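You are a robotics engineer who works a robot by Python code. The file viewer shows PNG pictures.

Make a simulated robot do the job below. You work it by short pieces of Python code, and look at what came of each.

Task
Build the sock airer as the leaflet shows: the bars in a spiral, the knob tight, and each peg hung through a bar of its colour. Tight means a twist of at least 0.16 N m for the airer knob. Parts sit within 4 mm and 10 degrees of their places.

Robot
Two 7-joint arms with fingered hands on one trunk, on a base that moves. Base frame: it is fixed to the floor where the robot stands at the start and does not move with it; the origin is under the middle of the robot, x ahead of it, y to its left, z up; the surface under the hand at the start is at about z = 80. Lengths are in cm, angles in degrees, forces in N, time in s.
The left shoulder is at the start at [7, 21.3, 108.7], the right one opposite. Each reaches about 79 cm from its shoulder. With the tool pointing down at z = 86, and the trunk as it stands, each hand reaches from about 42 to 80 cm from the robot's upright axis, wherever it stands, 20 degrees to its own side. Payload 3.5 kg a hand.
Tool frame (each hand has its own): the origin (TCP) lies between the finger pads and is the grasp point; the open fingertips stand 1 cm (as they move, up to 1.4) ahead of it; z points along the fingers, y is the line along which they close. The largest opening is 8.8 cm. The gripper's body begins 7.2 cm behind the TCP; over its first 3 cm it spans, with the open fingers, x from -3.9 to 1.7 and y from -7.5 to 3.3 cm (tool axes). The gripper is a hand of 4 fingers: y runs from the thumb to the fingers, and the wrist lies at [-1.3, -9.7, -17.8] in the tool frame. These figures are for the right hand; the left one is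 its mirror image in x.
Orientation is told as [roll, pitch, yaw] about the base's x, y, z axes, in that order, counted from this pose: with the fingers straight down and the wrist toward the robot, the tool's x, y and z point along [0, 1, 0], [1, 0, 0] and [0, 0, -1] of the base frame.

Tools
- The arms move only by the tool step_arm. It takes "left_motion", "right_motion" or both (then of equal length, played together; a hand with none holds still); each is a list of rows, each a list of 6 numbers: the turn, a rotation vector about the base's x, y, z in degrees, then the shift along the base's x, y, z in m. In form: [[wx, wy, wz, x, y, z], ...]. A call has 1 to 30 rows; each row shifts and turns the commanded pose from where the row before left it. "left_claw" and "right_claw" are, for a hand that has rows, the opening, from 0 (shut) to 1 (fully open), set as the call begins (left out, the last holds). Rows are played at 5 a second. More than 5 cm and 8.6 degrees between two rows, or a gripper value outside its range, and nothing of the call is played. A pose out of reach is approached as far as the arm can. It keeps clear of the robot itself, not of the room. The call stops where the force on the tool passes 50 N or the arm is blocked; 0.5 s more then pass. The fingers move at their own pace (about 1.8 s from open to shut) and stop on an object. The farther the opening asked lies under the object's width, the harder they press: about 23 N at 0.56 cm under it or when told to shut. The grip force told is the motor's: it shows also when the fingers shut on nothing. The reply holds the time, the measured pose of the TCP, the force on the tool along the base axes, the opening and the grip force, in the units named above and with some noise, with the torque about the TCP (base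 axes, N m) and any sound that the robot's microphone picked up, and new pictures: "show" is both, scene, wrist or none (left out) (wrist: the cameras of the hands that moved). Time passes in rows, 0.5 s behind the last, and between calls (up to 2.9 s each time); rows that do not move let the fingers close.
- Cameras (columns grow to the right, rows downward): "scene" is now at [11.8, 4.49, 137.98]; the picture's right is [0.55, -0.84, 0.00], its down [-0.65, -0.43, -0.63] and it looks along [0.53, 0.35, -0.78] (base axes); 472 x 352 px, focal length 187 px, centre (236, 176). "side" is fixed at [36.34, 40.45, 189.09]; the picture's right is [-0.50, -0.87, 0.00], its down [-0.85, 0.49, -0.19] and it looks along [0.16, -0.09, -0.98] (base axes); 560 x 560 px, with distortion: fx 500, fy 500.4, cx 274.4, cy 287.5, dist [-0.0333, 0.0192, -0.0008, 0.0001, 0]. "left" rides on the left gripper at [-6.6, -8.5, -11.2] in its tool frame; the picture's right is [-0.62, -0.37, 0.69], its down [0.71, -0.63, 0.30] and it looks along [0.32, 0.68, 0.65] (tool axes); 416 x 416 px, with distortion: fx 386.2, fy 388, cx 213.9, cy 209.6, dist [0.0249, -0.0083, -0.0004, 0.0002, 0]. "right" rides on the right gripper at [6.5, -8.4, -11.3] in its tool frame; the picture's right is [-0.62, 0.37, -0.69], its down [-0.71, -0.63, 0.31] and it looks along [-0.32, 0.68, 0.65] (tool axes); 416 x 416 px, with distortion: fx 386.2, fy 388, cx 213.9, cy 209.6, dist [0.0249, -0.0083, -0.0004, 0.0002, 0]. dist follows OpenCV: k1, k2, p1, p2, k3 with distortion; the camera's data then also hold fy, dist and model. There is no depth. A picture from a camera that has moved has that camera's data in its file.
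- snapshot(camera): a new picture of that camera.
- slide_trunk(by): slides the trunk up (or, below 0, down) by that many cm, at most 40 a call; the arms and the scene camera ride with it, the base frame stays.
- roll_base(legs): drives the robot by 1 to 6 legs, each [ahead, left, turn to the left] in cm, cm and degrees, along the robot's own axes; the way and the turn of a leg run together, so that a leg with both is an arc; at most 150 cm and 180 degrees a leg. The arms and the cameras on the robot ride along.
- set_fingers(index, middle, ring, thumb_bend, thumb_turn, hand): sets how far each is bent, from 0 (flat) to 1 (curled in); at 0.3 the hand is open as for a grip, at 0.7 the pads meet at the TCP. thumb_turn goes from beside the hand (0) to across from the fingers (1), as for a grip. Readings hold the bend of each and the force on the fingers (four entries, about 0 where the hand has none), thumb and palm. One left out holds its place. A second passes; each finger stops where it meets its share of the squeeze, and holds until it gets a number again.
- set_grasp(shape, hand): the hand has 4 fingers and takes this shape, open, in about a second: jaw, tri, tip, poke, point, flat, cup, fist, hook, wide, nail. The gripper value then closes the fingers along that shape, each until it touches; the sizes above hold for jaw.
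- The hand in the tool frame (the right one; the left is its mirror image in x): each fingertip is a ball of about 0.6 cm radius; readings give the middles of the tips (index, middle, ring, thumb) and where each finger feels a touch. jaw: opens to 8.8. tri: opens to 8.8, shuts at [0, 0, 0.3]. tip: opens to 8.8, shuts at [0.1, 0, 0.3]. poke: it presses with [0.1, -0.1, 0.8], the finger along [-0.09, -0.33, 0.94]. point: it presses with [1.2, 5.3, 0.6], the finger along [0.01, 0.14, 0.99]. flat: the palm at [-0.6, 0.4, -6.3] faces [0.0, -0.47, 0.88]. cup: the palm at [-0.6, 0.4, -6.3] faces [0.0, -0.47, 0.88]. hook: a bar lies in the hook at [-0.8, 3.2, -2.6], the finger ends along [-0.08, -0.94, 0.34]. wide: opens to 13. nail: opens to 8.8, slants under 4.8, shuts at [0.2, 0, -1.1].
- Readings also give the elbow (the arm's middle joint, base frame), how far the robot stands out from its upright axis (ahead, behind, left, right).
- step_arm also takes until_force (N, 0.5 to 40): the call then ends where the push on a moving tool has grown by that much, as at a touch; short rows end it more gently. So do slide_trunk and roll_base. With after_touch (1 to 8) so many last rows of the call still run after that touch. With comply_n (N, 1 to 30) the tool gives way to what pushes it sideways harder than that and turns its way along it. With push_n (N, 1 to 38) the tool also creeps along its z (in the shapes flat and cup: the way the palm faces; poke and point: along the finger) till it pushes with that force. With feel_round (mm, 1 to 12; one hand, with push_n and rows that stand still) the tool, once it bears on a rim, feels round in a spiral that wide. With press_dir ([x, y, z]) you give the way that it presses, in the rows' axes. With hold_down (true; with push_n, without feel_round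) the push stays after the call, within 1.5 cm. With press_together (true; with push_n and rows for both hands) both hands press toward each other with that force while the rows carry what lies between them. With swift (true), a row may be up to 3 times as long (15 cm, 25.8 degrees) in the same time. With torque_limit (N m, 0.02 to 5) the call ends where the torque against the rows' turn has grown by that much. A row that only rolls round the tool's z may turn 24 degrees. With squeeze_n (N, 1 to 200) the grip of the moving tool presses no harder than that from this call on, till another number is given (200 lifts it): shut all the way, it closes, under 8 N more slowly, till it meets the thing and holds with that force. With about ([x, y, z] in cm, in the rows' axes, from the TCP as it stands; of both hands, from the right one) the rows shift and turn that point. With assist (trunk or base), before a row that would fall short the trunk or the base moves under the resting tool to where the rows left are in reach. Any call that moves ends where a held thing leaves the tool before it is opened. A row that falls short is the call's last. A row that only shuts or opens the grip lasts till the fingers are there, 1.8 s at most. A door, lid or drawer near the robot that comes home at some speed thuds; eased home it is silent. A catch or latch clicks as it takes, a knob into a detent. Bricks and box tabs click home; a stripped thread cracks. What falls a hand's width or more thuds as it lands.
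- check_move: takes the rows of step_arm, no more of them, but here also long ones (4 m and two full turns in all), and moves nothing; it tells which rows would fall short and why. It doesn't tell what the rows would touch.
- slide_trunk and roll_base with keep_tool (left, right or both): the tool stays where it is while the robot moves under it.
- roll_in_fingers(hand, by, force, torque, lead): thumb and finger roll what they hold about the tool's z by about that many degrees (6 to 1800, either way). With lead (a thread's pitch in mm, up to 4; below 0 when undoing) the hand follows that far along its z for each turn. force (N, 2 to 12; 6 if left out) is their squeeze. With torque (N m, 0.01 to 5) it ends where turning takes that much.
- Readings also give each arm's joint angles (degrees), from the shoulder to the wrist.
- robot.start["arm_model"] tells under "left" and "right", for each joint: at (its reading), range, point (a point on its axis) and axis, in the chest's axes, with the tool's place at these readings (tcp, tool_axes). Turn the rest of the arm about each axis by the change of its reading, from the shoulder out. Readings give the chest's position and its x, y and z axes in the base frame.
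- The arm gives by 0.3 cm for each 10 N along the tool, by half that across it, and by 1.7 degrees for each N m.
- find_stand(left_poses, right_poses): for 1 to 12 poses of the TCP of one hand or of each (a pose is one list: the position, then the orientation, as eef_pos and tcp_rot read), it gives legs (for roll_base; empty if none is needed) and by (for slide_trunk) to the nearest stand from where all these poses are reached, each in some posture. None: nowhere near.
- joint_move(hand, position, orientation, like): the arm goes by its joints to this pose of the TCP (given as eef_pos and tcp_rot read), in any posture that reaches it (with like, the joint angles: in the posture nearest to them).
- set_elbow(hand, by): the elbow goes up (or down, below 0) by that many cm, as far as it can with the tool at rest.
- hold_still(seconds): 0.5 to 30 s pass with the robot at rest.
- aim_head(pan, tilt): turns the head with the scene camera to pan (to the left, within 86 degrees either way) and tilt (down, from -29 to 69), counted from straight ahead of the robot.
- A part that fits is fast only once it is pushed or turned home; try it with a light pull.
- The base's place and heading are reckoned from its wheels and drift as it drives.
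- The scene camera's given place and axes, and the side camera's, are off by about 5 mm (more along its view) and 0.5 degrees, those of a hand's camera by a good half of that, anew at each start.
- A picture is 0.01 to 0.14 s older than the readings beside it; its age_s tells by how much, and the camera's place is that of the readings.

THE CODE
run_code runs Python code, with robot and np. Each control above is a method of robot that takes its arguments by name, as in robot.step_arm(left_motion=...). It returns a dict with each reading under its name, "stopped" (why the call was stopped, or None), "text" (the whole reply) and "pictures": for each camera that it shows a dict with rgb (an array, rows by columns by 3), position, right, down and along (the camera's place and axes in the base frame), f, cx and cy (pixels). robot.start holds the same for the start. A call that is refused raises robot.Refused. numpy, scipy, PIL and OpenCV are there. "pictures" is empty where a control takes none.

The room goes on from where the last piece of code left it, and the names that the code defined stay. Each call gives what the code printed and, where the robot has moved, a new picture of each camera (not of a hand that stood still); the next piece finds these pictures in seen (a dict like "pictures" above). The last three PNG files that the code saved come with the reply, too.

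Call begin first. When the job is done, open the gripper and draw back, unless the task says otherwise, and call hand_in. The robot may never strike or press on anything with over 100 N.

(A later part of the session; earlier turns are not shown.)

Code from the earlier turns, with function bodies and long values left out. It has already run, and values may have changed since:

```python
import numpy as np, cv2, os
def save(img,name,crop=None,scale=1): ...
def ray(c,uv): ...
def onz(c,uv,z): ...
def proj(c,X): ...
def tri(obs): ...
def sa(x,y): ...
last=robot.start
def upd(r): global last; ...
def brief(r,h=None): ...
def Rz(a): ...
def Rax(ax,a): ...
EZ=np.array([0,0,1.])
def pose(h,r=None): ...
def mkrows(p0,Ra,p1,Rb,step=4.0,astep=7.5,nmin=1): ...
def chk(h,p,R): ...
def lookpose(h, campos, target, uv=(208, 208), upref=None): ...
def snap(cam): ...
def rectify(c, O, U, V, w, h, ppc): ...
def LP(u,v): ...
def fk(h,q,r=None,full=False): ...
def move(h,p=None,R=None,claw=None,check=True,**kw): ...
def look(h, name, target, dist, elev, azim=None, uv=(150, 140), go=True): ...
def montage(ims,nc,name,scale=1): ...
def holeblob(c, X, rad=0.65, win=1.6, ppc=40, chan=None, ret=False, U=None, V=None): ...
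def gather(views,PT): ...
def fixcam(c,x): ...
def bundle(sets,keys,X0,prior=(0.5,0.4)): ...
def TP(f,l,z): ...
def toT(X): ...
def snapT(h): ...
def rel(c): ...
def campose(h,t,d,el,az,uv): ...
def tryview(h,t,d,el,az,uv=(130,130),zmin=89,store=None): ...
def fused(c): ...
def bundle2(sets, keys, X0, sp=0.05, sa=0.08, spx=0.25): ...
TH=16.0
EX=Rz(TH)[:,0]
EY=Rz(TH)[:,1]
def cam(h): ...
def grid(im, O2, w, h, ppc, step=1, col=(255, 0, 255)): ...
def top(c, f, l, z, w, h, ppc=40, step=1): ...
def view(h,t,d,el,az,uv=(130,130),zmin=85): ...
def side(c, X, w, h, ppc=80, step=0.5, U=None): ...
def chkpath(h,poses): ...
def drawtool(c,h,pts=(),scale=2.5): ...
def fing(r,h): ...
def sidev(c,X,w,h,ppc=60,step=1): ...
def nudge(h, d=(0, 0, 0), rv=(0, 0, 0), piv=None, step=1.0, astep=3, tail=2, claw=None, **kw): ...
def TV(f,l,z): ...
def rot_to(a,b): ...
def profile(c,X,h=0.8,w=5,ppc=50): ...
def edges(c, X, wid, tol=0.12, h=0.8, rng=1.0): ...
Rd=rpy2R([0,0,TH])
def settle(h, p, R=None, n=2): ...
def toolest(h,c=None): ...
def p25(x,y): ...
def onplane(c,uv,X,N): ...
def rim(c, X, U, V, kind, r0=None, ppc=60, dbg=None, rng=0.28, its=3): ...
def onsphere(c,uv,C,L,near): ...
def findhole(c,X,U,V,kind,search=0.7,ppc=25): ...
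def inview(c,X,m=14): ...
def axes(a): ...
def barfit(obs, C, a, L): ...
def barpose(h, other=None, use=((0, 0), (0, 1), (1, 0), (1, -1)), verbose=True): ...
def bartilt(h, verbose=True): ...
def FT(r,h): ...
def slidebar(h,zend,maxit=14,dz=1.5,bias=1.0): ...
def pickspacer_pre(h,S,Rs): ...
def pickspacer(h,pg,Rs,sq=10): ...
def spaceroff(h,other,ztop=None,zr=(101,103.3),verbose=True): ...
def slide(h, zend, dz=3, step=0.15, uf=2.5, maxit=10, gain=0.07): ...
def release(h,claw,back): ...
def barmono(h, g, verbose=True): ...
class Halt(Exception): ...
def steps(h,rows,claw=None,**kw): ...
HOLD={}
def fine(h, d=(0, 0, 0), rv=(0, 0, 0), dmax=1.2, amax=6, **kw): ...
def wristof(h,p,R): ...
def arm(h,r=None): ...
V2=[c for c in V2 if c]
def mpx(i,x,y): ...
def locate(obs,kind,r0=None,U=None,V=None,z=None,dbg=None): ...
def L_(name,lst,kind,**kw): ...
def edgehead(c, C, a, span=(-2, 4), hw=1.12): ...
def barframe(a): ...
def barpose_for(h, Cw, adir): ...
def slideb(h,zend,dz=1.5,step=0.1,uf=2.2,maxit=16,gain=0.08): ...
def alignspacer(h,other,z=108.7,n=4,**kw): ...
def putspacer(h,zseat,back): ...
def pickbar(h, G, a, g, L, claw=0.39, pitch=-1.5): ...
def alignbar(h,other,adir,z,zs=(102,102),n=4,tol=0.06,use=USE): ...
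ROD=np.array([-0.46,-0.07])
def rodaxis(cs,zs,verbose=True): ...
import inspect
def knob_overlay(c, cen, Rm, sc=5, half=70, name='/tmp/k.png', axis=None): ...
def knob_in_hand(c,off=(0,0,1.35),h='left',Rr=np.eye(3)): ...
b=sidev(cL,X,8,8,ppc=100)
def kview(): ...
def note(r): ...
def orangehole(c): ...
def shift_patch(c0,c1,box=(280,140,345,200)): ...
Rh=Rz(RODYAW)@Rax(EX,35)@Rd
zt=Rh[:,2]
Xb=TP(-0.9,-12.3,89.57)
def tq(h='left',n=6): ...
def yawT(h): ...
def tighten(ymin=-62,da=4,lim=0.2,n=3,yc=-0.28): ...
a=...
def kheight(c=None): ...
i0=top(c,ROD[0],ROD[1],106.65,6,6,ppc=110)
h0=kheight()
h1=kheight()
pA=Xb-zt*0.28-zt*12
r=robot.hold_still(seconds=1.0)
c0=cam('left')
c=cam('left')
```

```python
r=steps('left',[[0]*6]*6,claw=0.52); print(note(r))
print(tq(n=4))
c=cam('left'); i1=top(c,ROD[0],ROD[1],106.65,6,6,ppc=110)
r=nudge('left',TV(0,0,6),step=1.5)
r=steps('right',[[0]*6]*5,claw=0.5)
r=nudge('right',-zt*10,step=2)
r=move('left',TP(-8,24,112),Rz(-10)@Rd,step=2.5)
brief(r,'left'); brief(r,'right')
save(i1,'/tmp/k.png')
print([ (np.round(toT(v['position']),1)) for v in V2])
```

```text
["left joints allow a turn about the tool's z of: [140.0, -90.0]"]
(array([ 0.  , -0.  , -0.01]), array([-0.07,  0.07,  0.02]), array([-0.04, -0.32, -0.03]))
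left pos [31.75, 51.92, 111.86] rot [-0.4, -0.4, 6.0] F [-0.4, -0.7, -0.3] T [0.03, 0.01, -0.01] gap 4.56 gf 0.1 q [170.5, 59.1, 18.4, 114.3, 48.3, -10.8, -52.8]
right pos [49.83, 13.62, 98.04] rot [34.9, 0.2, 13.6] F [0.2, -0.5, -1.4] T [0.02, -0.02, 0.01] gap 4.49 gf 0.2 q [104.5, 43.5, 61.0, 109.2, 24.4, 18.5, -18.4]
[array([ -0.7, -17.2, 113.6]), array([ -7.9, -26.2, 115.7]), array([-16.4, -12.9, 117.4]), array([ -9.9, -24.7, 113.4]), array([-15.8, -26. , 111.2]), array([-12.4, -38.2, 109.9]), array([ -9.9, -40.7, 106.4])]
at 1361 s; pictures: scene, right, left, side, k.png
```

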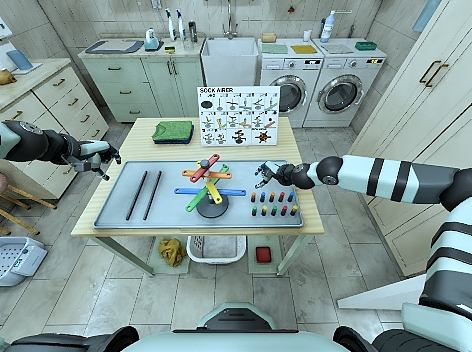

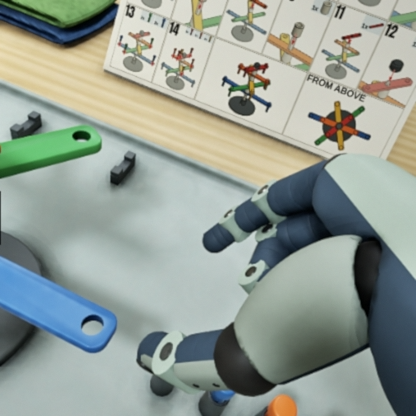

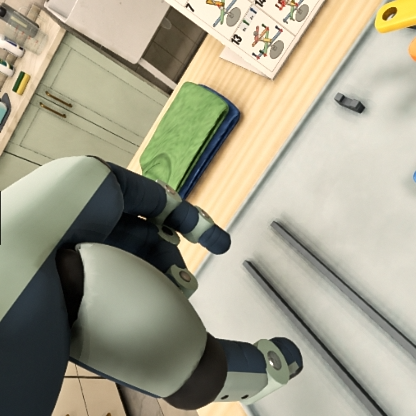

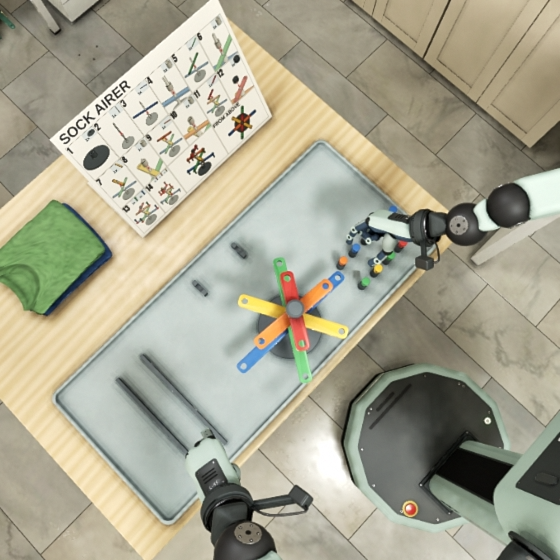

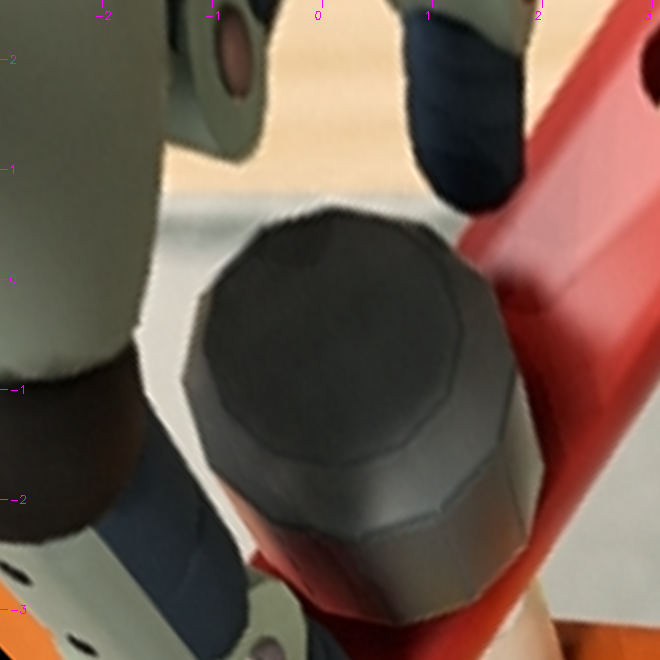

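```python
c=cam('right')
save(c['rgb'],'/tmp/leaf.png',(100,0,416,170),5)
PV=[]
for t,d,el,az,uv in [(TP(-2,-24,86),27,50,TH+10,(140,125)),(TP(-2,-26,86),26,30,TH+60,(140,125))]:
    c=view('right',t,d,el,az,uv,zmin=90)
    if c is not None: PV.append(c)
montage([c['rgb'] for c in PV],2,'/tmp/k.png',2)
```

```text
[-10.29 -31.62  94.78] [-2.47  6.63 32.99] ok 93.9
[ -2.31 -38.63  90.43] [ -4.23 -13.31  82.58] every row is in reach
right fingertips at the last pose, as now bent (base frame): [[54.8, -3.7, 90.7], [54.8, -7.8, 94.3], [56.0, -8.4, 95.0], [54.1, 89.5
at 1363 s; pictures: scene, right, side, leaf.png, k.png
```

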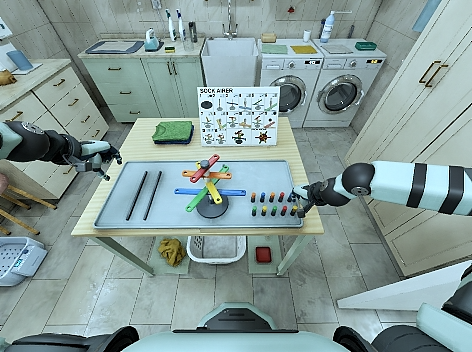

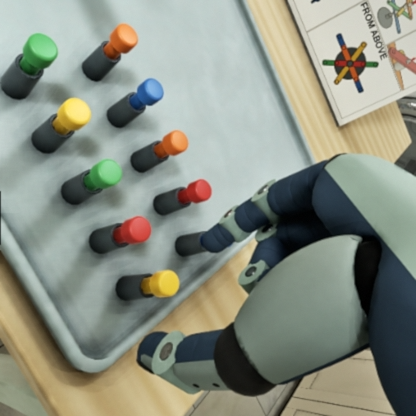

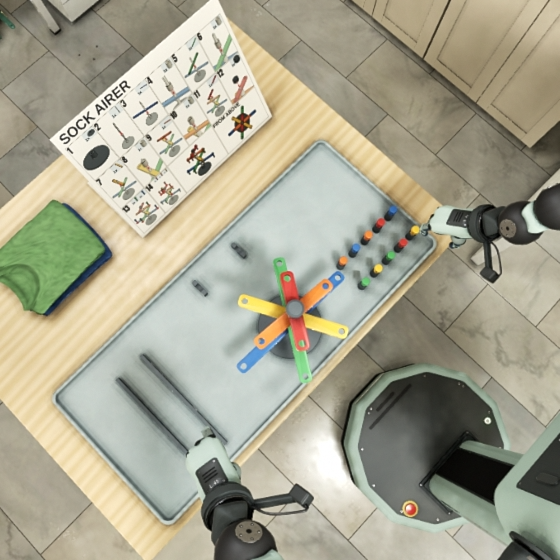

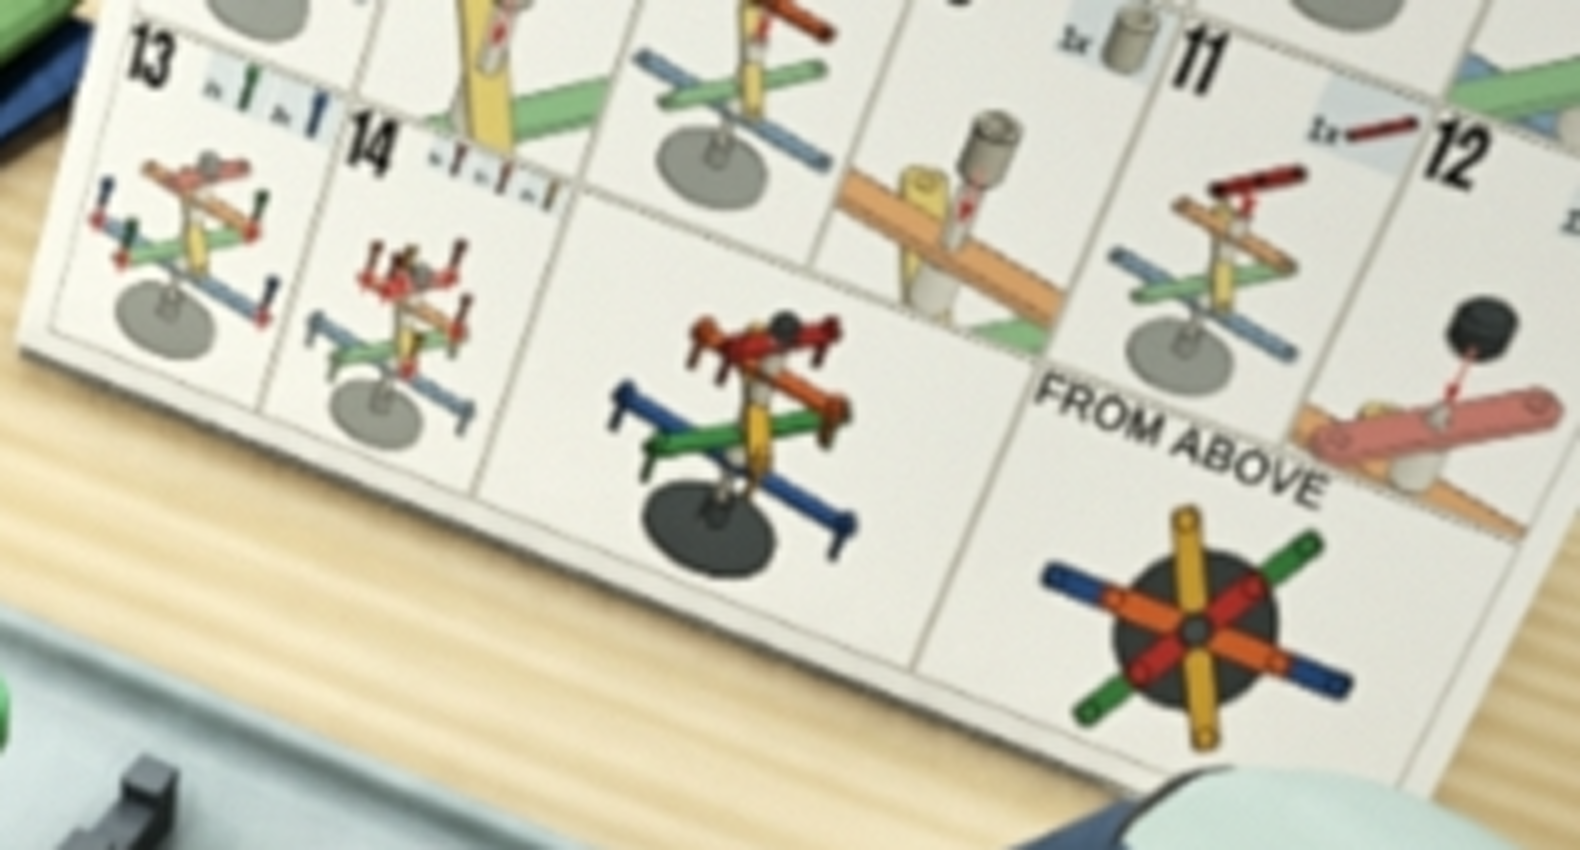

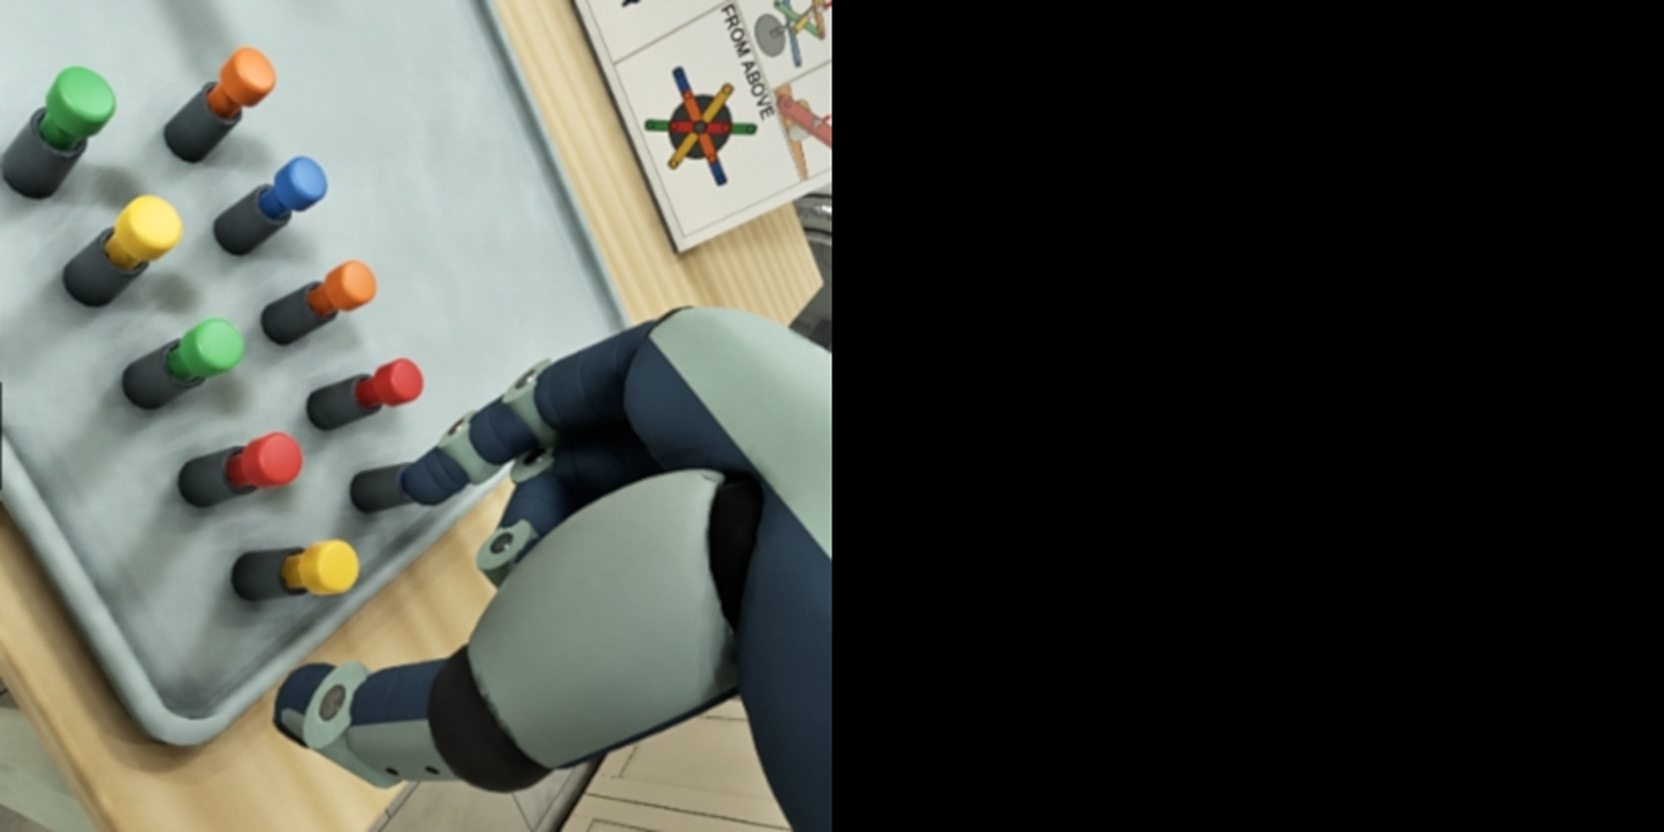

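```python
c=view('right',TP(-2,-26,86),29,38,TH+55,(140,125),zmin=90)
if c is not None: PV.append(c)
r=nudge('right',TV(-4,-12,3),step=2)
c=view('right',TP(-3,-30,85),26,12,TH+62,(130,125),zmin=83.5)
if c is not None: PV.append(c)
montage([c['rgb'] for c in PV],3,'/tmp/k.png',1.5)
for c in PV: print(toT(c['position']))
```

```text
[ -4.33 -39.88  93.81] [-3.56 -5.33 77.65] ok 93.2
[ -3.11 -43.45  85.98] [ -5.92 -32.41  84.18] ok 84.1
[-19.13 -26.78 106.87]
[-15.44 -44.78 104.2 ]
[-15.41 -52.7   90.37]
at 1368 s; pictures: scene, right, side, k.png
```

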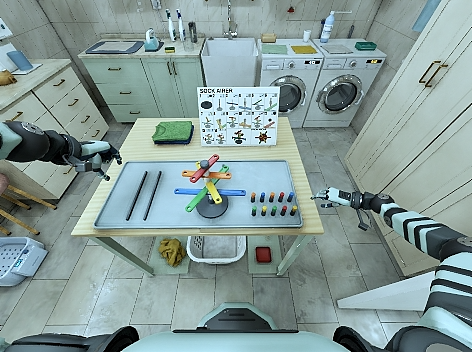

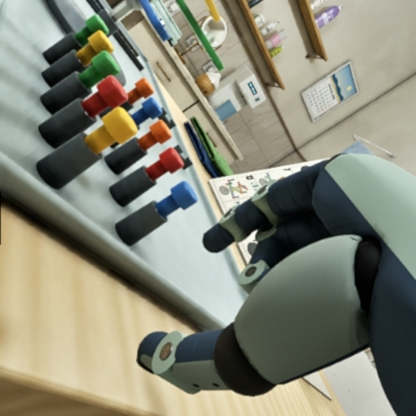

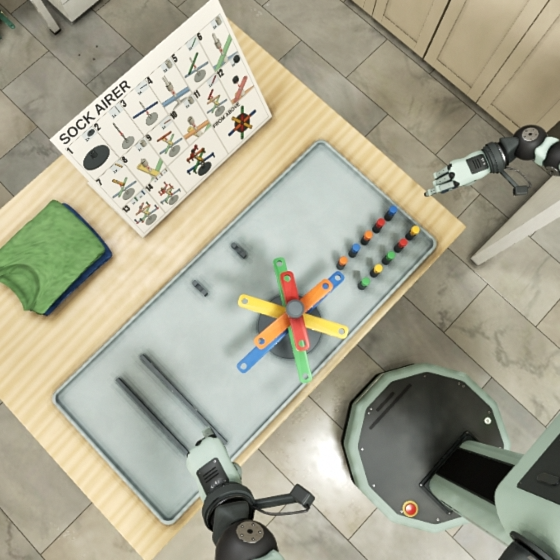

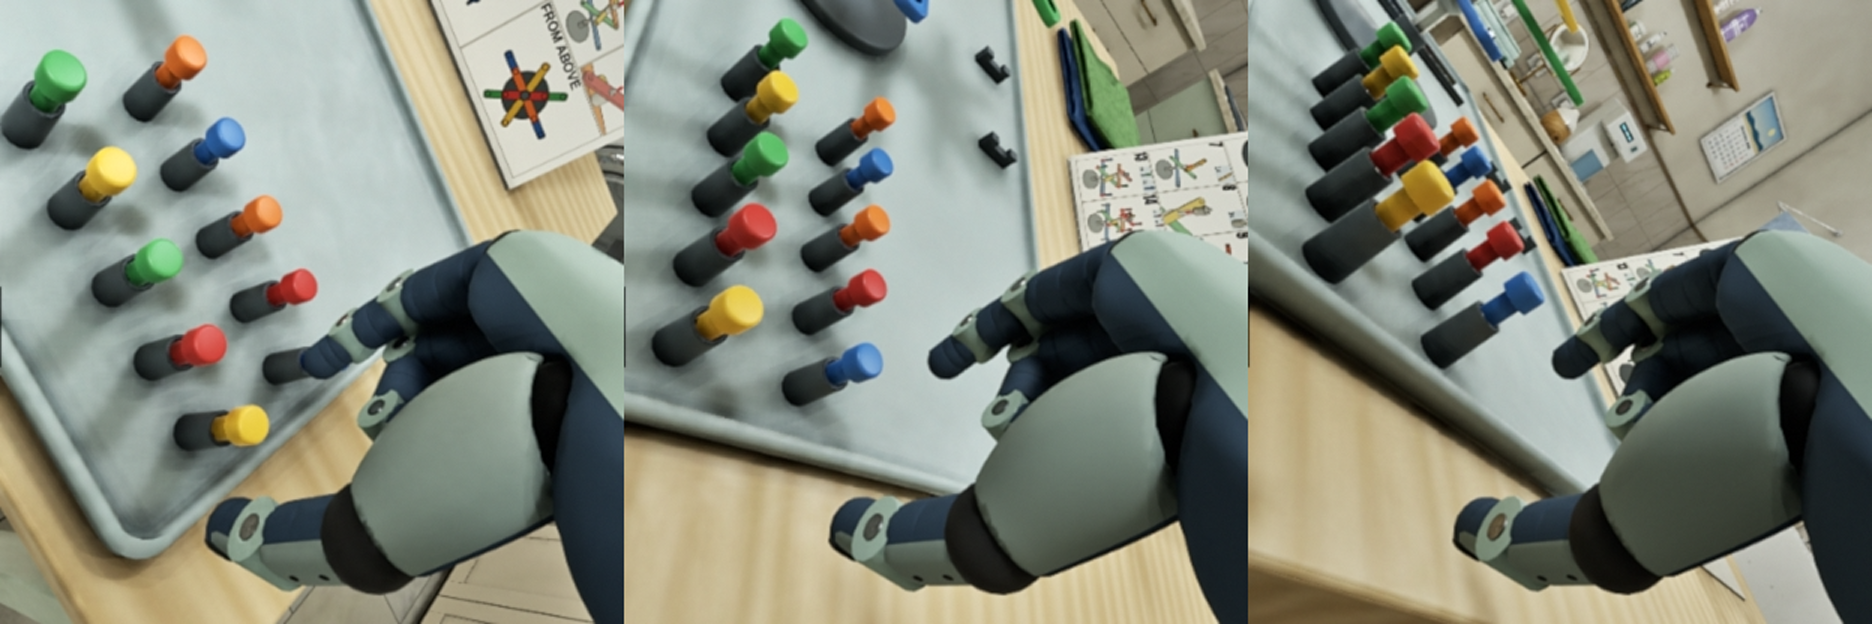

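```python
cs=snap('scene'); cd=snap('side')
r=nudge('right',TV(0,3,12),step=2.5)
def tri2(obs):
    A=np.zeros((3,3));b=np.zeros(3)
    for c,uv in obs:
        o=np.array(c['position']); d=np.array(ray(c,*uv) if ray.__code__.co_argcount==3 else ray(c,uv)).ravel()[-3:]; d=d/np.linalg.norm(d)
        M=np.eye(3)-np.outer(d,d); A+=M; b+=M@o
    return np.linalg.solve(A,b)
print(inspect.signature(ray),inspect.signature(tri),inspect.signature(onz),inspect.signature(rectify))
try:
    print('door',toT(tri2([(cs,(337,302)),(cd,(472,258))])))
except Exception as e: print(e)
ims=[sidev(PV[2],TP(-5.3,-33.3,83.8),4,8,ppc=100),sidev(PV[2],TP(1.3,-33.3,83.8),4,8,ppc=100),sidev(PV[1],TP(-5.3,-33.3,83.8),4,8,ppc=100),sidev(PV[0],TP(-5.3,-33.3,83.8),4,8,ppc=100)]
montage(ims,4,'/tmp/k.png')
```

```text
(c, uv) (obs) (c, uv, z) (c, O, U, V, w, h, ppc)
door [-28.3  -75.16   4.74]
at 1370 s; pictures: scene, right, side, k.png
```

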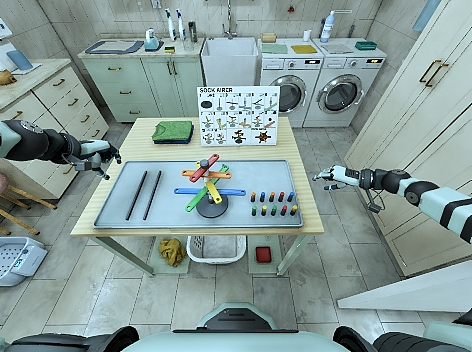

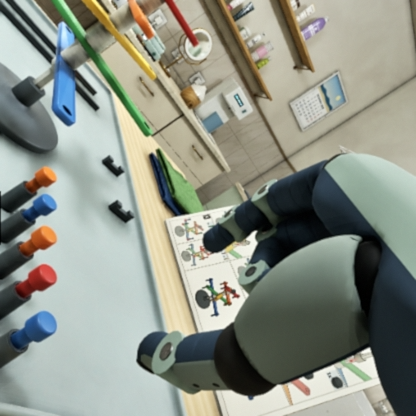

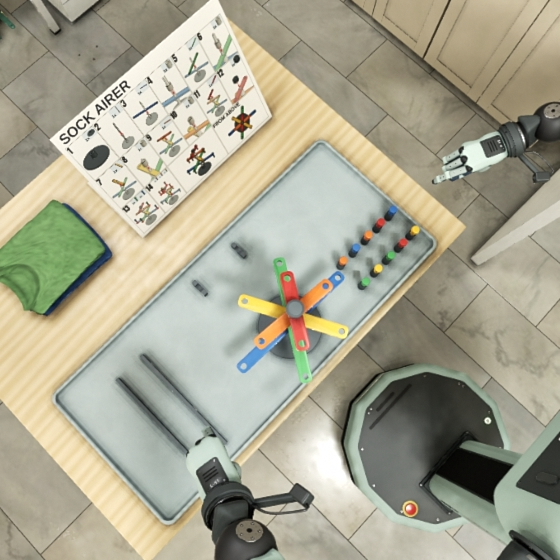

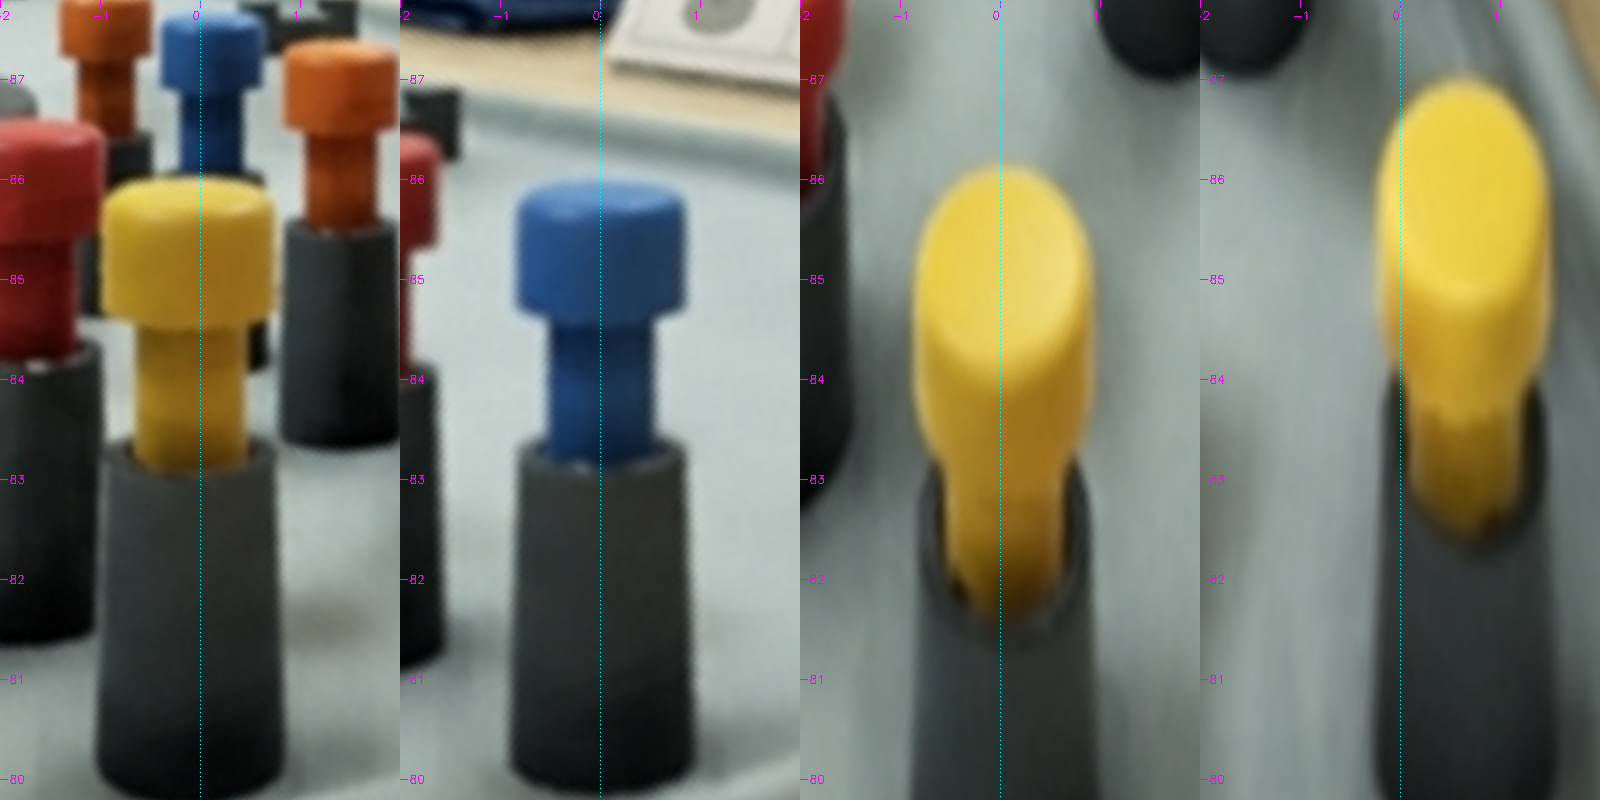

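```python
from scipy import optimize, ndimage
def P2(c,X):
    X=np.atleast_2d(X); q=np.array(proj(c,X))
    return q.reshape(-1,2)
try: print(P2(PV[0],np.array([TP(-5,-33,86),TP(-5,-29,86)])))
except Exception as e: print('err',e)
def chroma(c):
    im=c['rgb'].astype(np.float32); return im
def sample(im,uv):
    return np.stack([ndimage.map_coordinates(im[:,:,k],[uv[...,1],uv[...,0]],order=1,mode='nearest') for k in range(3)],-1)
def basis(c,O,a):
    v=O-np.array(c['position']); v=v-(v@a)*a; v/=np.linalg.norm(v); return np.cross(v,a),v   # u: sideways, v: away from camera
def findedge(im,uv,n,rng=4.0):
    t=np.arange(-rng-1.5,rng+1.5+1e-6,0.25)
    S=sample(im,uv[:,None,:]+t[None,:,None]*n[:,None,:])
    S=S/(S.mean(-1,keepdims=True)+25)*100*np.array([1,1,1])
    S2=sample(im,uv[:,None,:]+t[None,:,None]*n[:,None,:])
    G=np.linalg.norm(ndimage.gaussian_filter1d(S2,3,axis=1,order=1),axis=-1)
    C=S.max(-1)-S.min(-1); GC=-ndimage.gaussian_filter1d(C,3,axis=1,order=1)
    sc=np.clip(GC,0,None)[:,6:-6]; j=sc.argmax(1)+6
    out=[];w=[]
    for i,jj in enumerate(j):
        s=slice(max(jj-6,0),jj+7); ww=G[i,s]**3; out.append((t[s]*ww).sum()/(ww.sum()+1e-9)); w.append(sc[i].max())
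    return np.array(out),np.array(w)
def headsil(c,O,a,rh=0.82):
    u,v=basis(c,O,a); pts=[];nn=[]
    el=np.arcsin(abs((O-np.array(c['position']))@a)/np.linalg.norm(O-np.array(c['position'])))
    fr=0.2
    for t in np.radians(np.linspace(10,170,11)):
        d=np.cos(t)*u+np.sin(t)*v
        view_=(O-np.array(c['position'])); view_/=np.linalg.norm(view_)
        # fillet point whose normal is square to the view
        ph=np.arctan2(d@view_,-(a@view_)); nrm=np.cos(ph)*d+np.sin(ph)*a
        pts.append(O+d*(rh-fr)-a*fr+fr*nrm); nn.append(nrm)
    for s in (0.4,0.6,0.8,1.0):
        for sg in (1,-1): pts.append(O-a*s+sg*u*rh); nn.append(sg*u)
    return np.array(pts),np.array(nn)
def fitheads(cs,O0,fixz=None,its=4,rh=0.82):
    O=O0.copy()
    for it in range(its):
        A=[];b=[]
        for c in cs:
            pts,nn=headsil(c,O,EZ,rh); uv=P2(c,pts); n=P2(c,pts+0.05*nn)-uv; n/=np.linalg.norm(n,axis=1,keepdims=True)
            if uv.min()<3 or uv.max()>412: continue
            d,w=findedge(c['rgb'].astype(np.float32),uv,n,rng=[7,4,2.5,2][min(it,3)])
            J=np.stack([((P2(c,pts+0.05*e)-uv)*n).sum(1)/0.05 for e in np.eye(3)],1)
            k=w>0.3*np.median(w); A.append(J[k]); b.append(d[k])
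        A=np.vstack(A);b=np.concatenate(b)
        if fixz is not None: A=A[:,:2]
        x=optimize.least_squares(lambda x:A@x-b,np.zeros(A.shape[1]),loss='soft_l1',f_scale=0.4).x
        O[:len(x)]+=x
    return O,np.median(np.abs(A@x-b))
PEG={}
cols=[['orange','blue','orange','red','blue'],['green','yellow','green','red','yellow']]
for i,f in enumerate((1.6,-4.9)):
    for j in range(5):
        cs=[PV[0],PV[1]] if (i,j)!=(0,4) else [PV[1],PV[2]]
        O,e=fitheads(cs,TP(f,-17.7-4*j,86.2))
        PEG[i,j]=O; print(cols[i][j],np.round(toT(O),2),round(e,2))
montage([top(PV[0],-2,-25.5,86.2,20,11,ppc=45),top(PV[1],-2,-25.5,86.2,20,11,ppc=45)],1,'/tmp/k.png')
```

```text
[[169.41 266.38]
 [141.12 212.61]]
orange [  0.84 -17.88  86.09] 0.49
blue [  0.83 -21.86  86.09] 0.48
orange [  0.82 -25.85  86.08] 0.37
red [  0.82 -29.85  86.07] 0.33
blue [  0.89 -33.79  85.96] 0.1
green [ -5.65 -17.86  86.08] 0.6
yellow [ -5.69 -21.83  86.11] 0.89
green [ -5.69 -25.83  86.11] 0.47
red [ -5.6  -29.84  85.99] 0.33
yellow [ -5.72 -33.83  86.12] 0.5
at 1370 s; pictures: k.png
```

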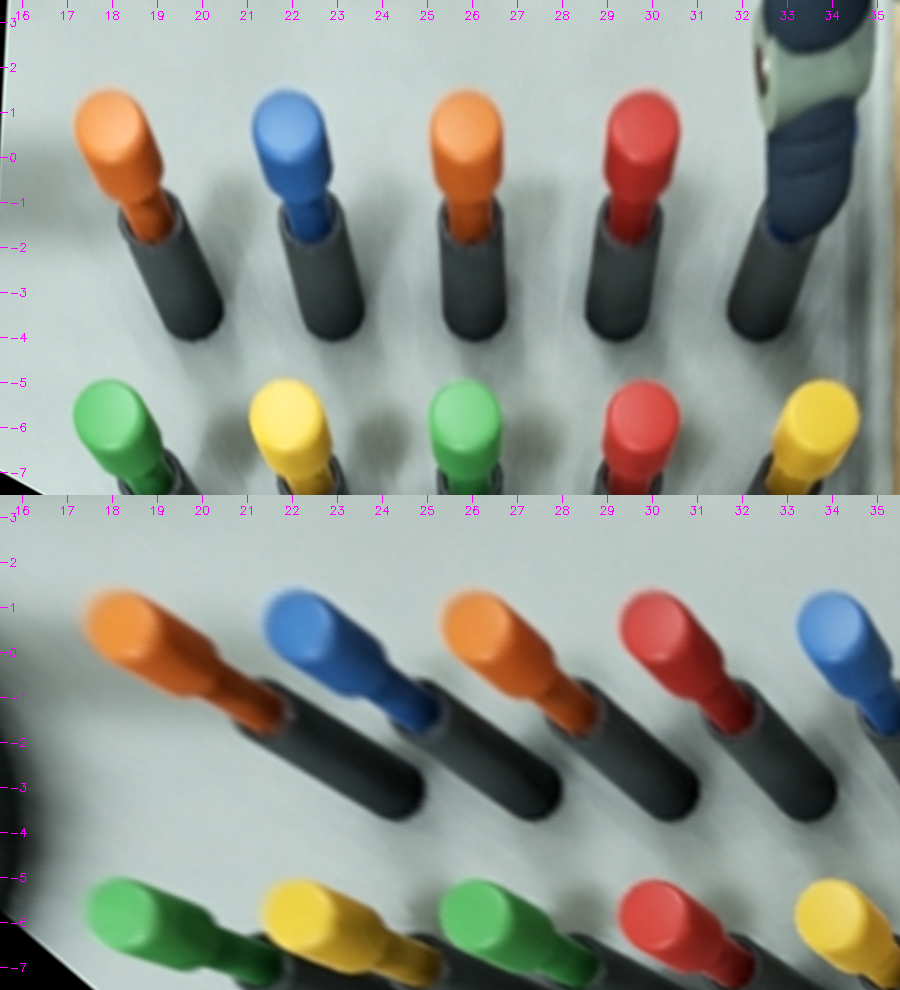

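```python
ZT=86.05
for i,f in enumerate((0.84,-5.67)):
    for j in range(5): PEG[i,j]=TP(f,-17.86-3.995*j,ZT)
def hoverpeg(h,ij,R,claw=0.36,show=True):
    O=PEG[ij]
    off=R@np.array([0.0,-0.1,0.28])
    g=O-EZ*0.5-off
    r=move(h,g+EZ*7,R,claw=claw,step=2.5,astep=6)
    r=move(h,g+EZ*2.2,R,step=1.2,until_force=4,tail=4)
    c=cam(h)
    O2,e=fitheads([c],O,fixz=True,rh=0.8)
    p,Rr=toolest(h)
    print('peg',np.round(toT(O2),2),'res',round(e,2),'tool',np.round(toT(p),2),'cmd',np.round(toT(g),2))
    im=top(c,toT(O)[0],toT(O)[1],ZT,7,7,ppc=90)
    return O2,im,c
Rv=Rz(0)@Rd
r=move('right',TP(0,-38,100),Rz(30)@Rd,step=2.5,astep=6)
O2,im,c=hoverpeg('right',(0,4),Rv)
save(im,'/tmp/k.png')
```

```text
peg [  0.82 -33.71  86.05] res 0.21 tool [  0.91 -33.91  88.01] cmd [  0.94 -33.84  85.83]
at 1377 s; pictures: scene, right, side, k.png
```

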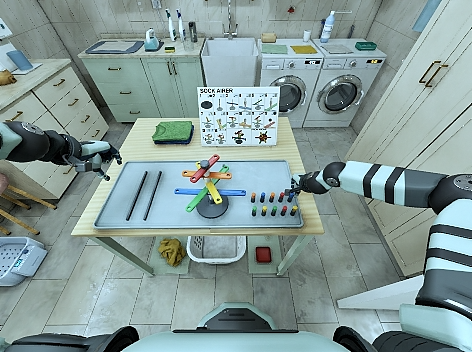

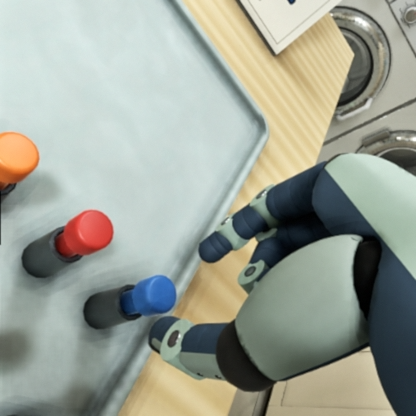

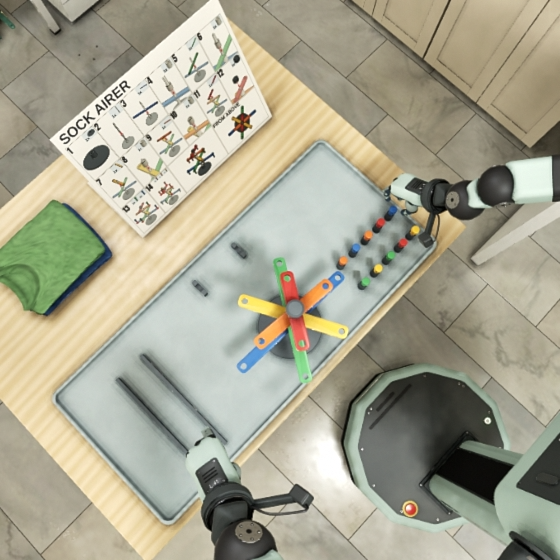

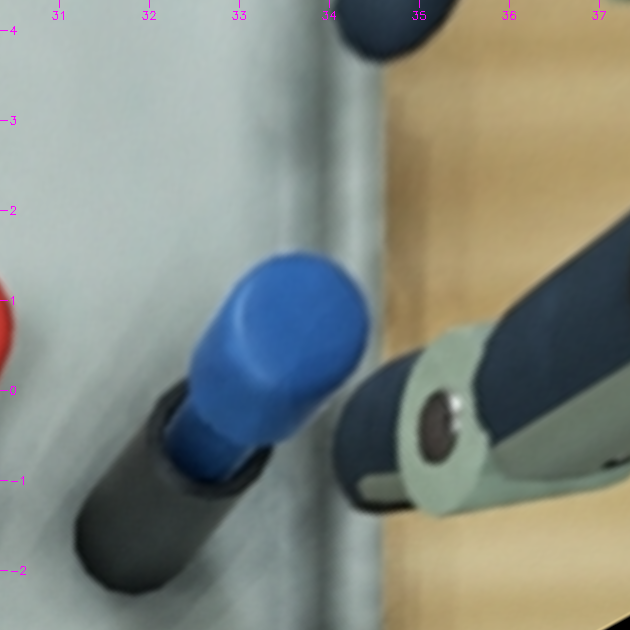

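```python
def grabpeg(h,O2,sq=7,depth=0.5):
    p,Rr=toolest(h)
    g=O2-EZ*depth-Rr@np.array([0.0,-0.1,0.28])
    d=g-p
    r=fine(h,d-EZ*d[2],dmax=0.6,tail=1)
    assert -2.8<d[2]<-1.5,d
    r=nudge(h,EZ*d[2],step=0.5,until_force=4,tail=3)
    r=steps(h,[[0]*6]*4,claw=0.0,squeeze_n=sq)
    r=robot.hold_still(seconds=1.0); upd(r)
    fing(r,h); print('F',FT(r,h),'tool',np.round(toT(toolest(h)[0]),2))
    return r
def liftpeg(h):
    HOLD[h]=0.6
    r=nudge(h,EZ*1.0,step=0.25,until_force=5,tail=0)
    r=nudge(h,EZ*6.0,step=0.6,tail=3)
    fing(r,h); return r
r=grabpeg('right',O2)
c0=cam('right')
r=liftpeg('right')
c1=cam('right')
montage([c0['rgb'][220:380,70:270],c1['rgb'][220:380,70:270]],2,'/tmp/k.png',4)
```

```text
tips [[0.08, 1.14, 0.28], [-0.77, -0.15, -4.84], [-2.18, -0.38, -5.45], [0.03, -1.35, 0.19]] ff [6.0, 0.0, 0.0, 0.0, 6.1, 0.0] gap 1.28 gf 7.4 {'right_touch': [[0.06, 0.68, 0.3], None, None, [0.05, -1.01, 0.16]]}
F [-0.37  0.02 -0.18] tool [  1.07 -33.91  85.85]
tips [[0.03, 1.04, 0.29], [-0.77, -0.15, -4.84], [-2.18, -0.38, -5.45], [0.06, -1.37, 0.2]] ff [6.1, 0.0, 0.0, 0.0, 6.2, 0.1] gap 1.4 gf 7.2 {'right_touch': [[0.1, 0.64, 0.21], None, None, [0.09, -0.9, 0.23]]}
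at 1387 s; pictures: scene, right, side, k.png
```

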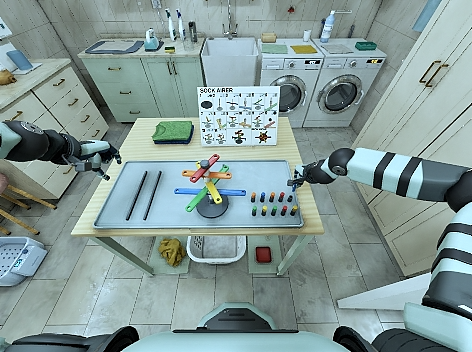

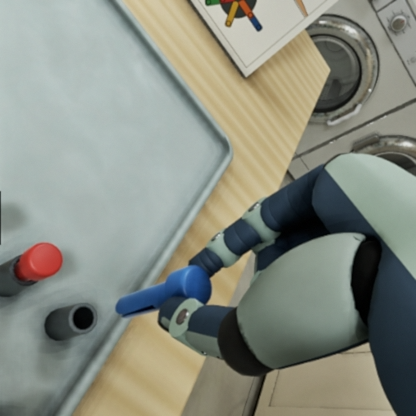

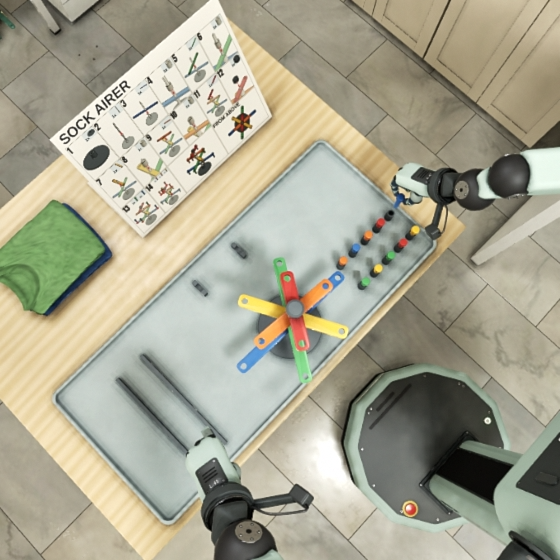

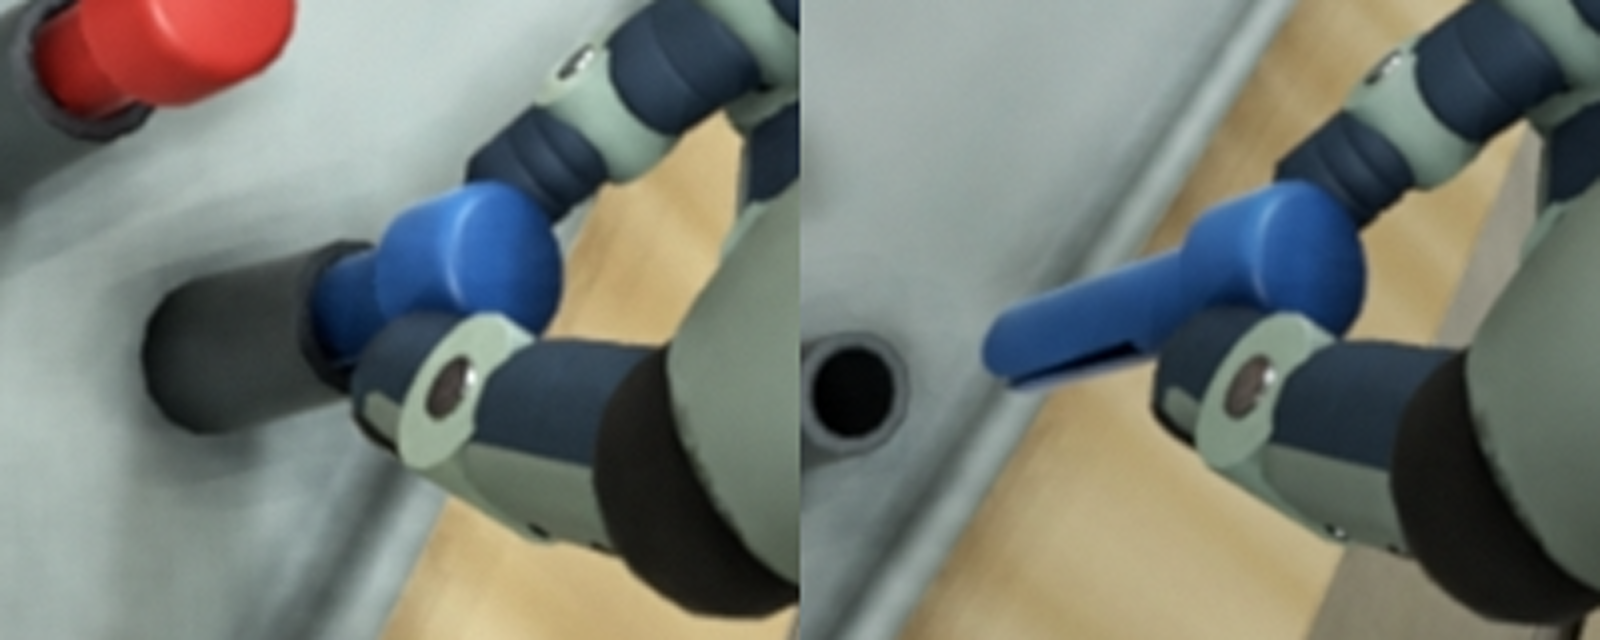

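```python
r=move('right',TP(-4,-30,102),Rv,step=2)
r=move('right',TP(-14,-16,115),Rv,step=2)
p,R=toolest('right'); print(toT(p))
cL=view('left',p-EZ*2.7,24,2,TH-100,(286,130),zmin=108)
cR=cam('right'); p,R=toolest('right')
a=sidev(cL,p-EZ*2.7,5,8,ppc=110); b=sidev(cR,p-EZ*2.7,5,8,ppc=110)
montage([a,b],2,'/tmp/k.png'); print(toT(cL['position']),toT(p))
```

```text
[-13.86 -15.93 115.08]
[ -8.95  -6.4  106.74] [   5.72  -22.29 -103.96] every row is in reach
left fingertips at the last pose, as now bent (base frame): [[38.6, 19.9, 107.7], [40.1, 24.3, 110.5], [41.4, 24.5, 111.1], [39. 105.4
Traceback (most recent call last):
  File "code131", line 6, in <module>
    a=sidev(cL,p-EZ*2.7,5,8,ppc=110); b=sidev(cR,p-EZ*2.7,5,8,ppc=110)
  File "code26", line 6, in sidev
    im=side(c,X,w,h,ppc,step); im[::4,im.shape[1]//2]=(0,255,255); return im
  File "code20", line 6, in side
    d=X-c['position']; d[2]=0; d/=np.linalg.norm(d); U=np.cross(d,EZ)
        ~^^^^^^^^^^^^
TypeError: 'NoneType' object is not subscriptable
at 1391 s; pictures: scene, right, side
```

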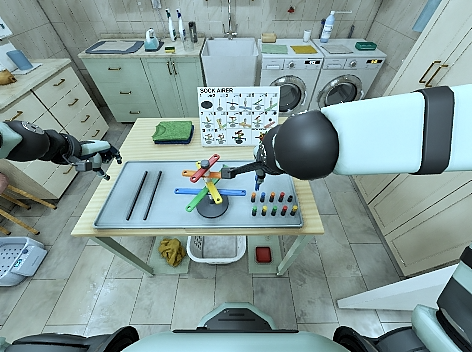

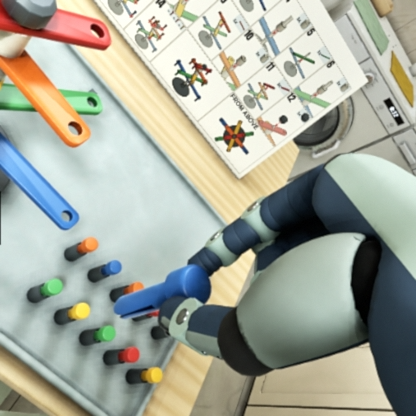

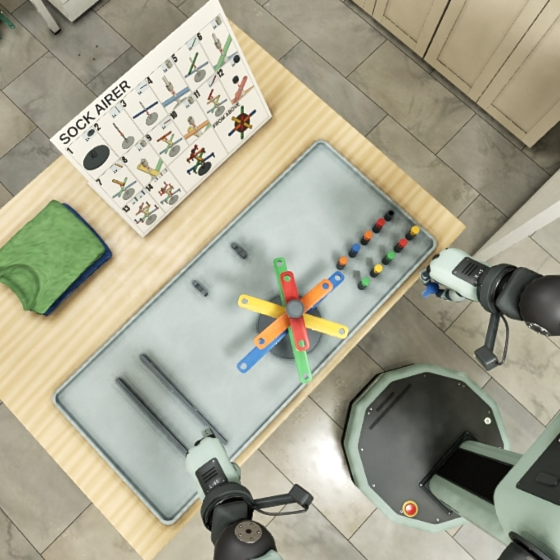

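```python
r=move('right',TP(-10,-13,119),Rv,step=2)
p,R=toolest('right'); print(toT(p))
cL=view('left',p-EZ*2.7,25,3,TH-88,(130,130),zmin=110)
if cL is not None:
    cR=cam('right'); p,R=toolest('right')
    a=sidev(cL,p-EZ*2.7,5,8,ppc=110); b=sidev(cR,p-EZ*2.7,5,8,ppc=110)
    montage([a,b],2,'/tmp/k.png'); print(toT(cL['position']),toT(p))
```

```text
[ -9.96 -13.17 119.05]
[ -4.42  -2.17 115.32] [  7.05 -40.43 -80.41] ok 113.3
[-10.96  11.7  118.47] [ -9.99 -13.17 119.05]
at 1397 s; pictures: scene, right, left, side, k.png
```

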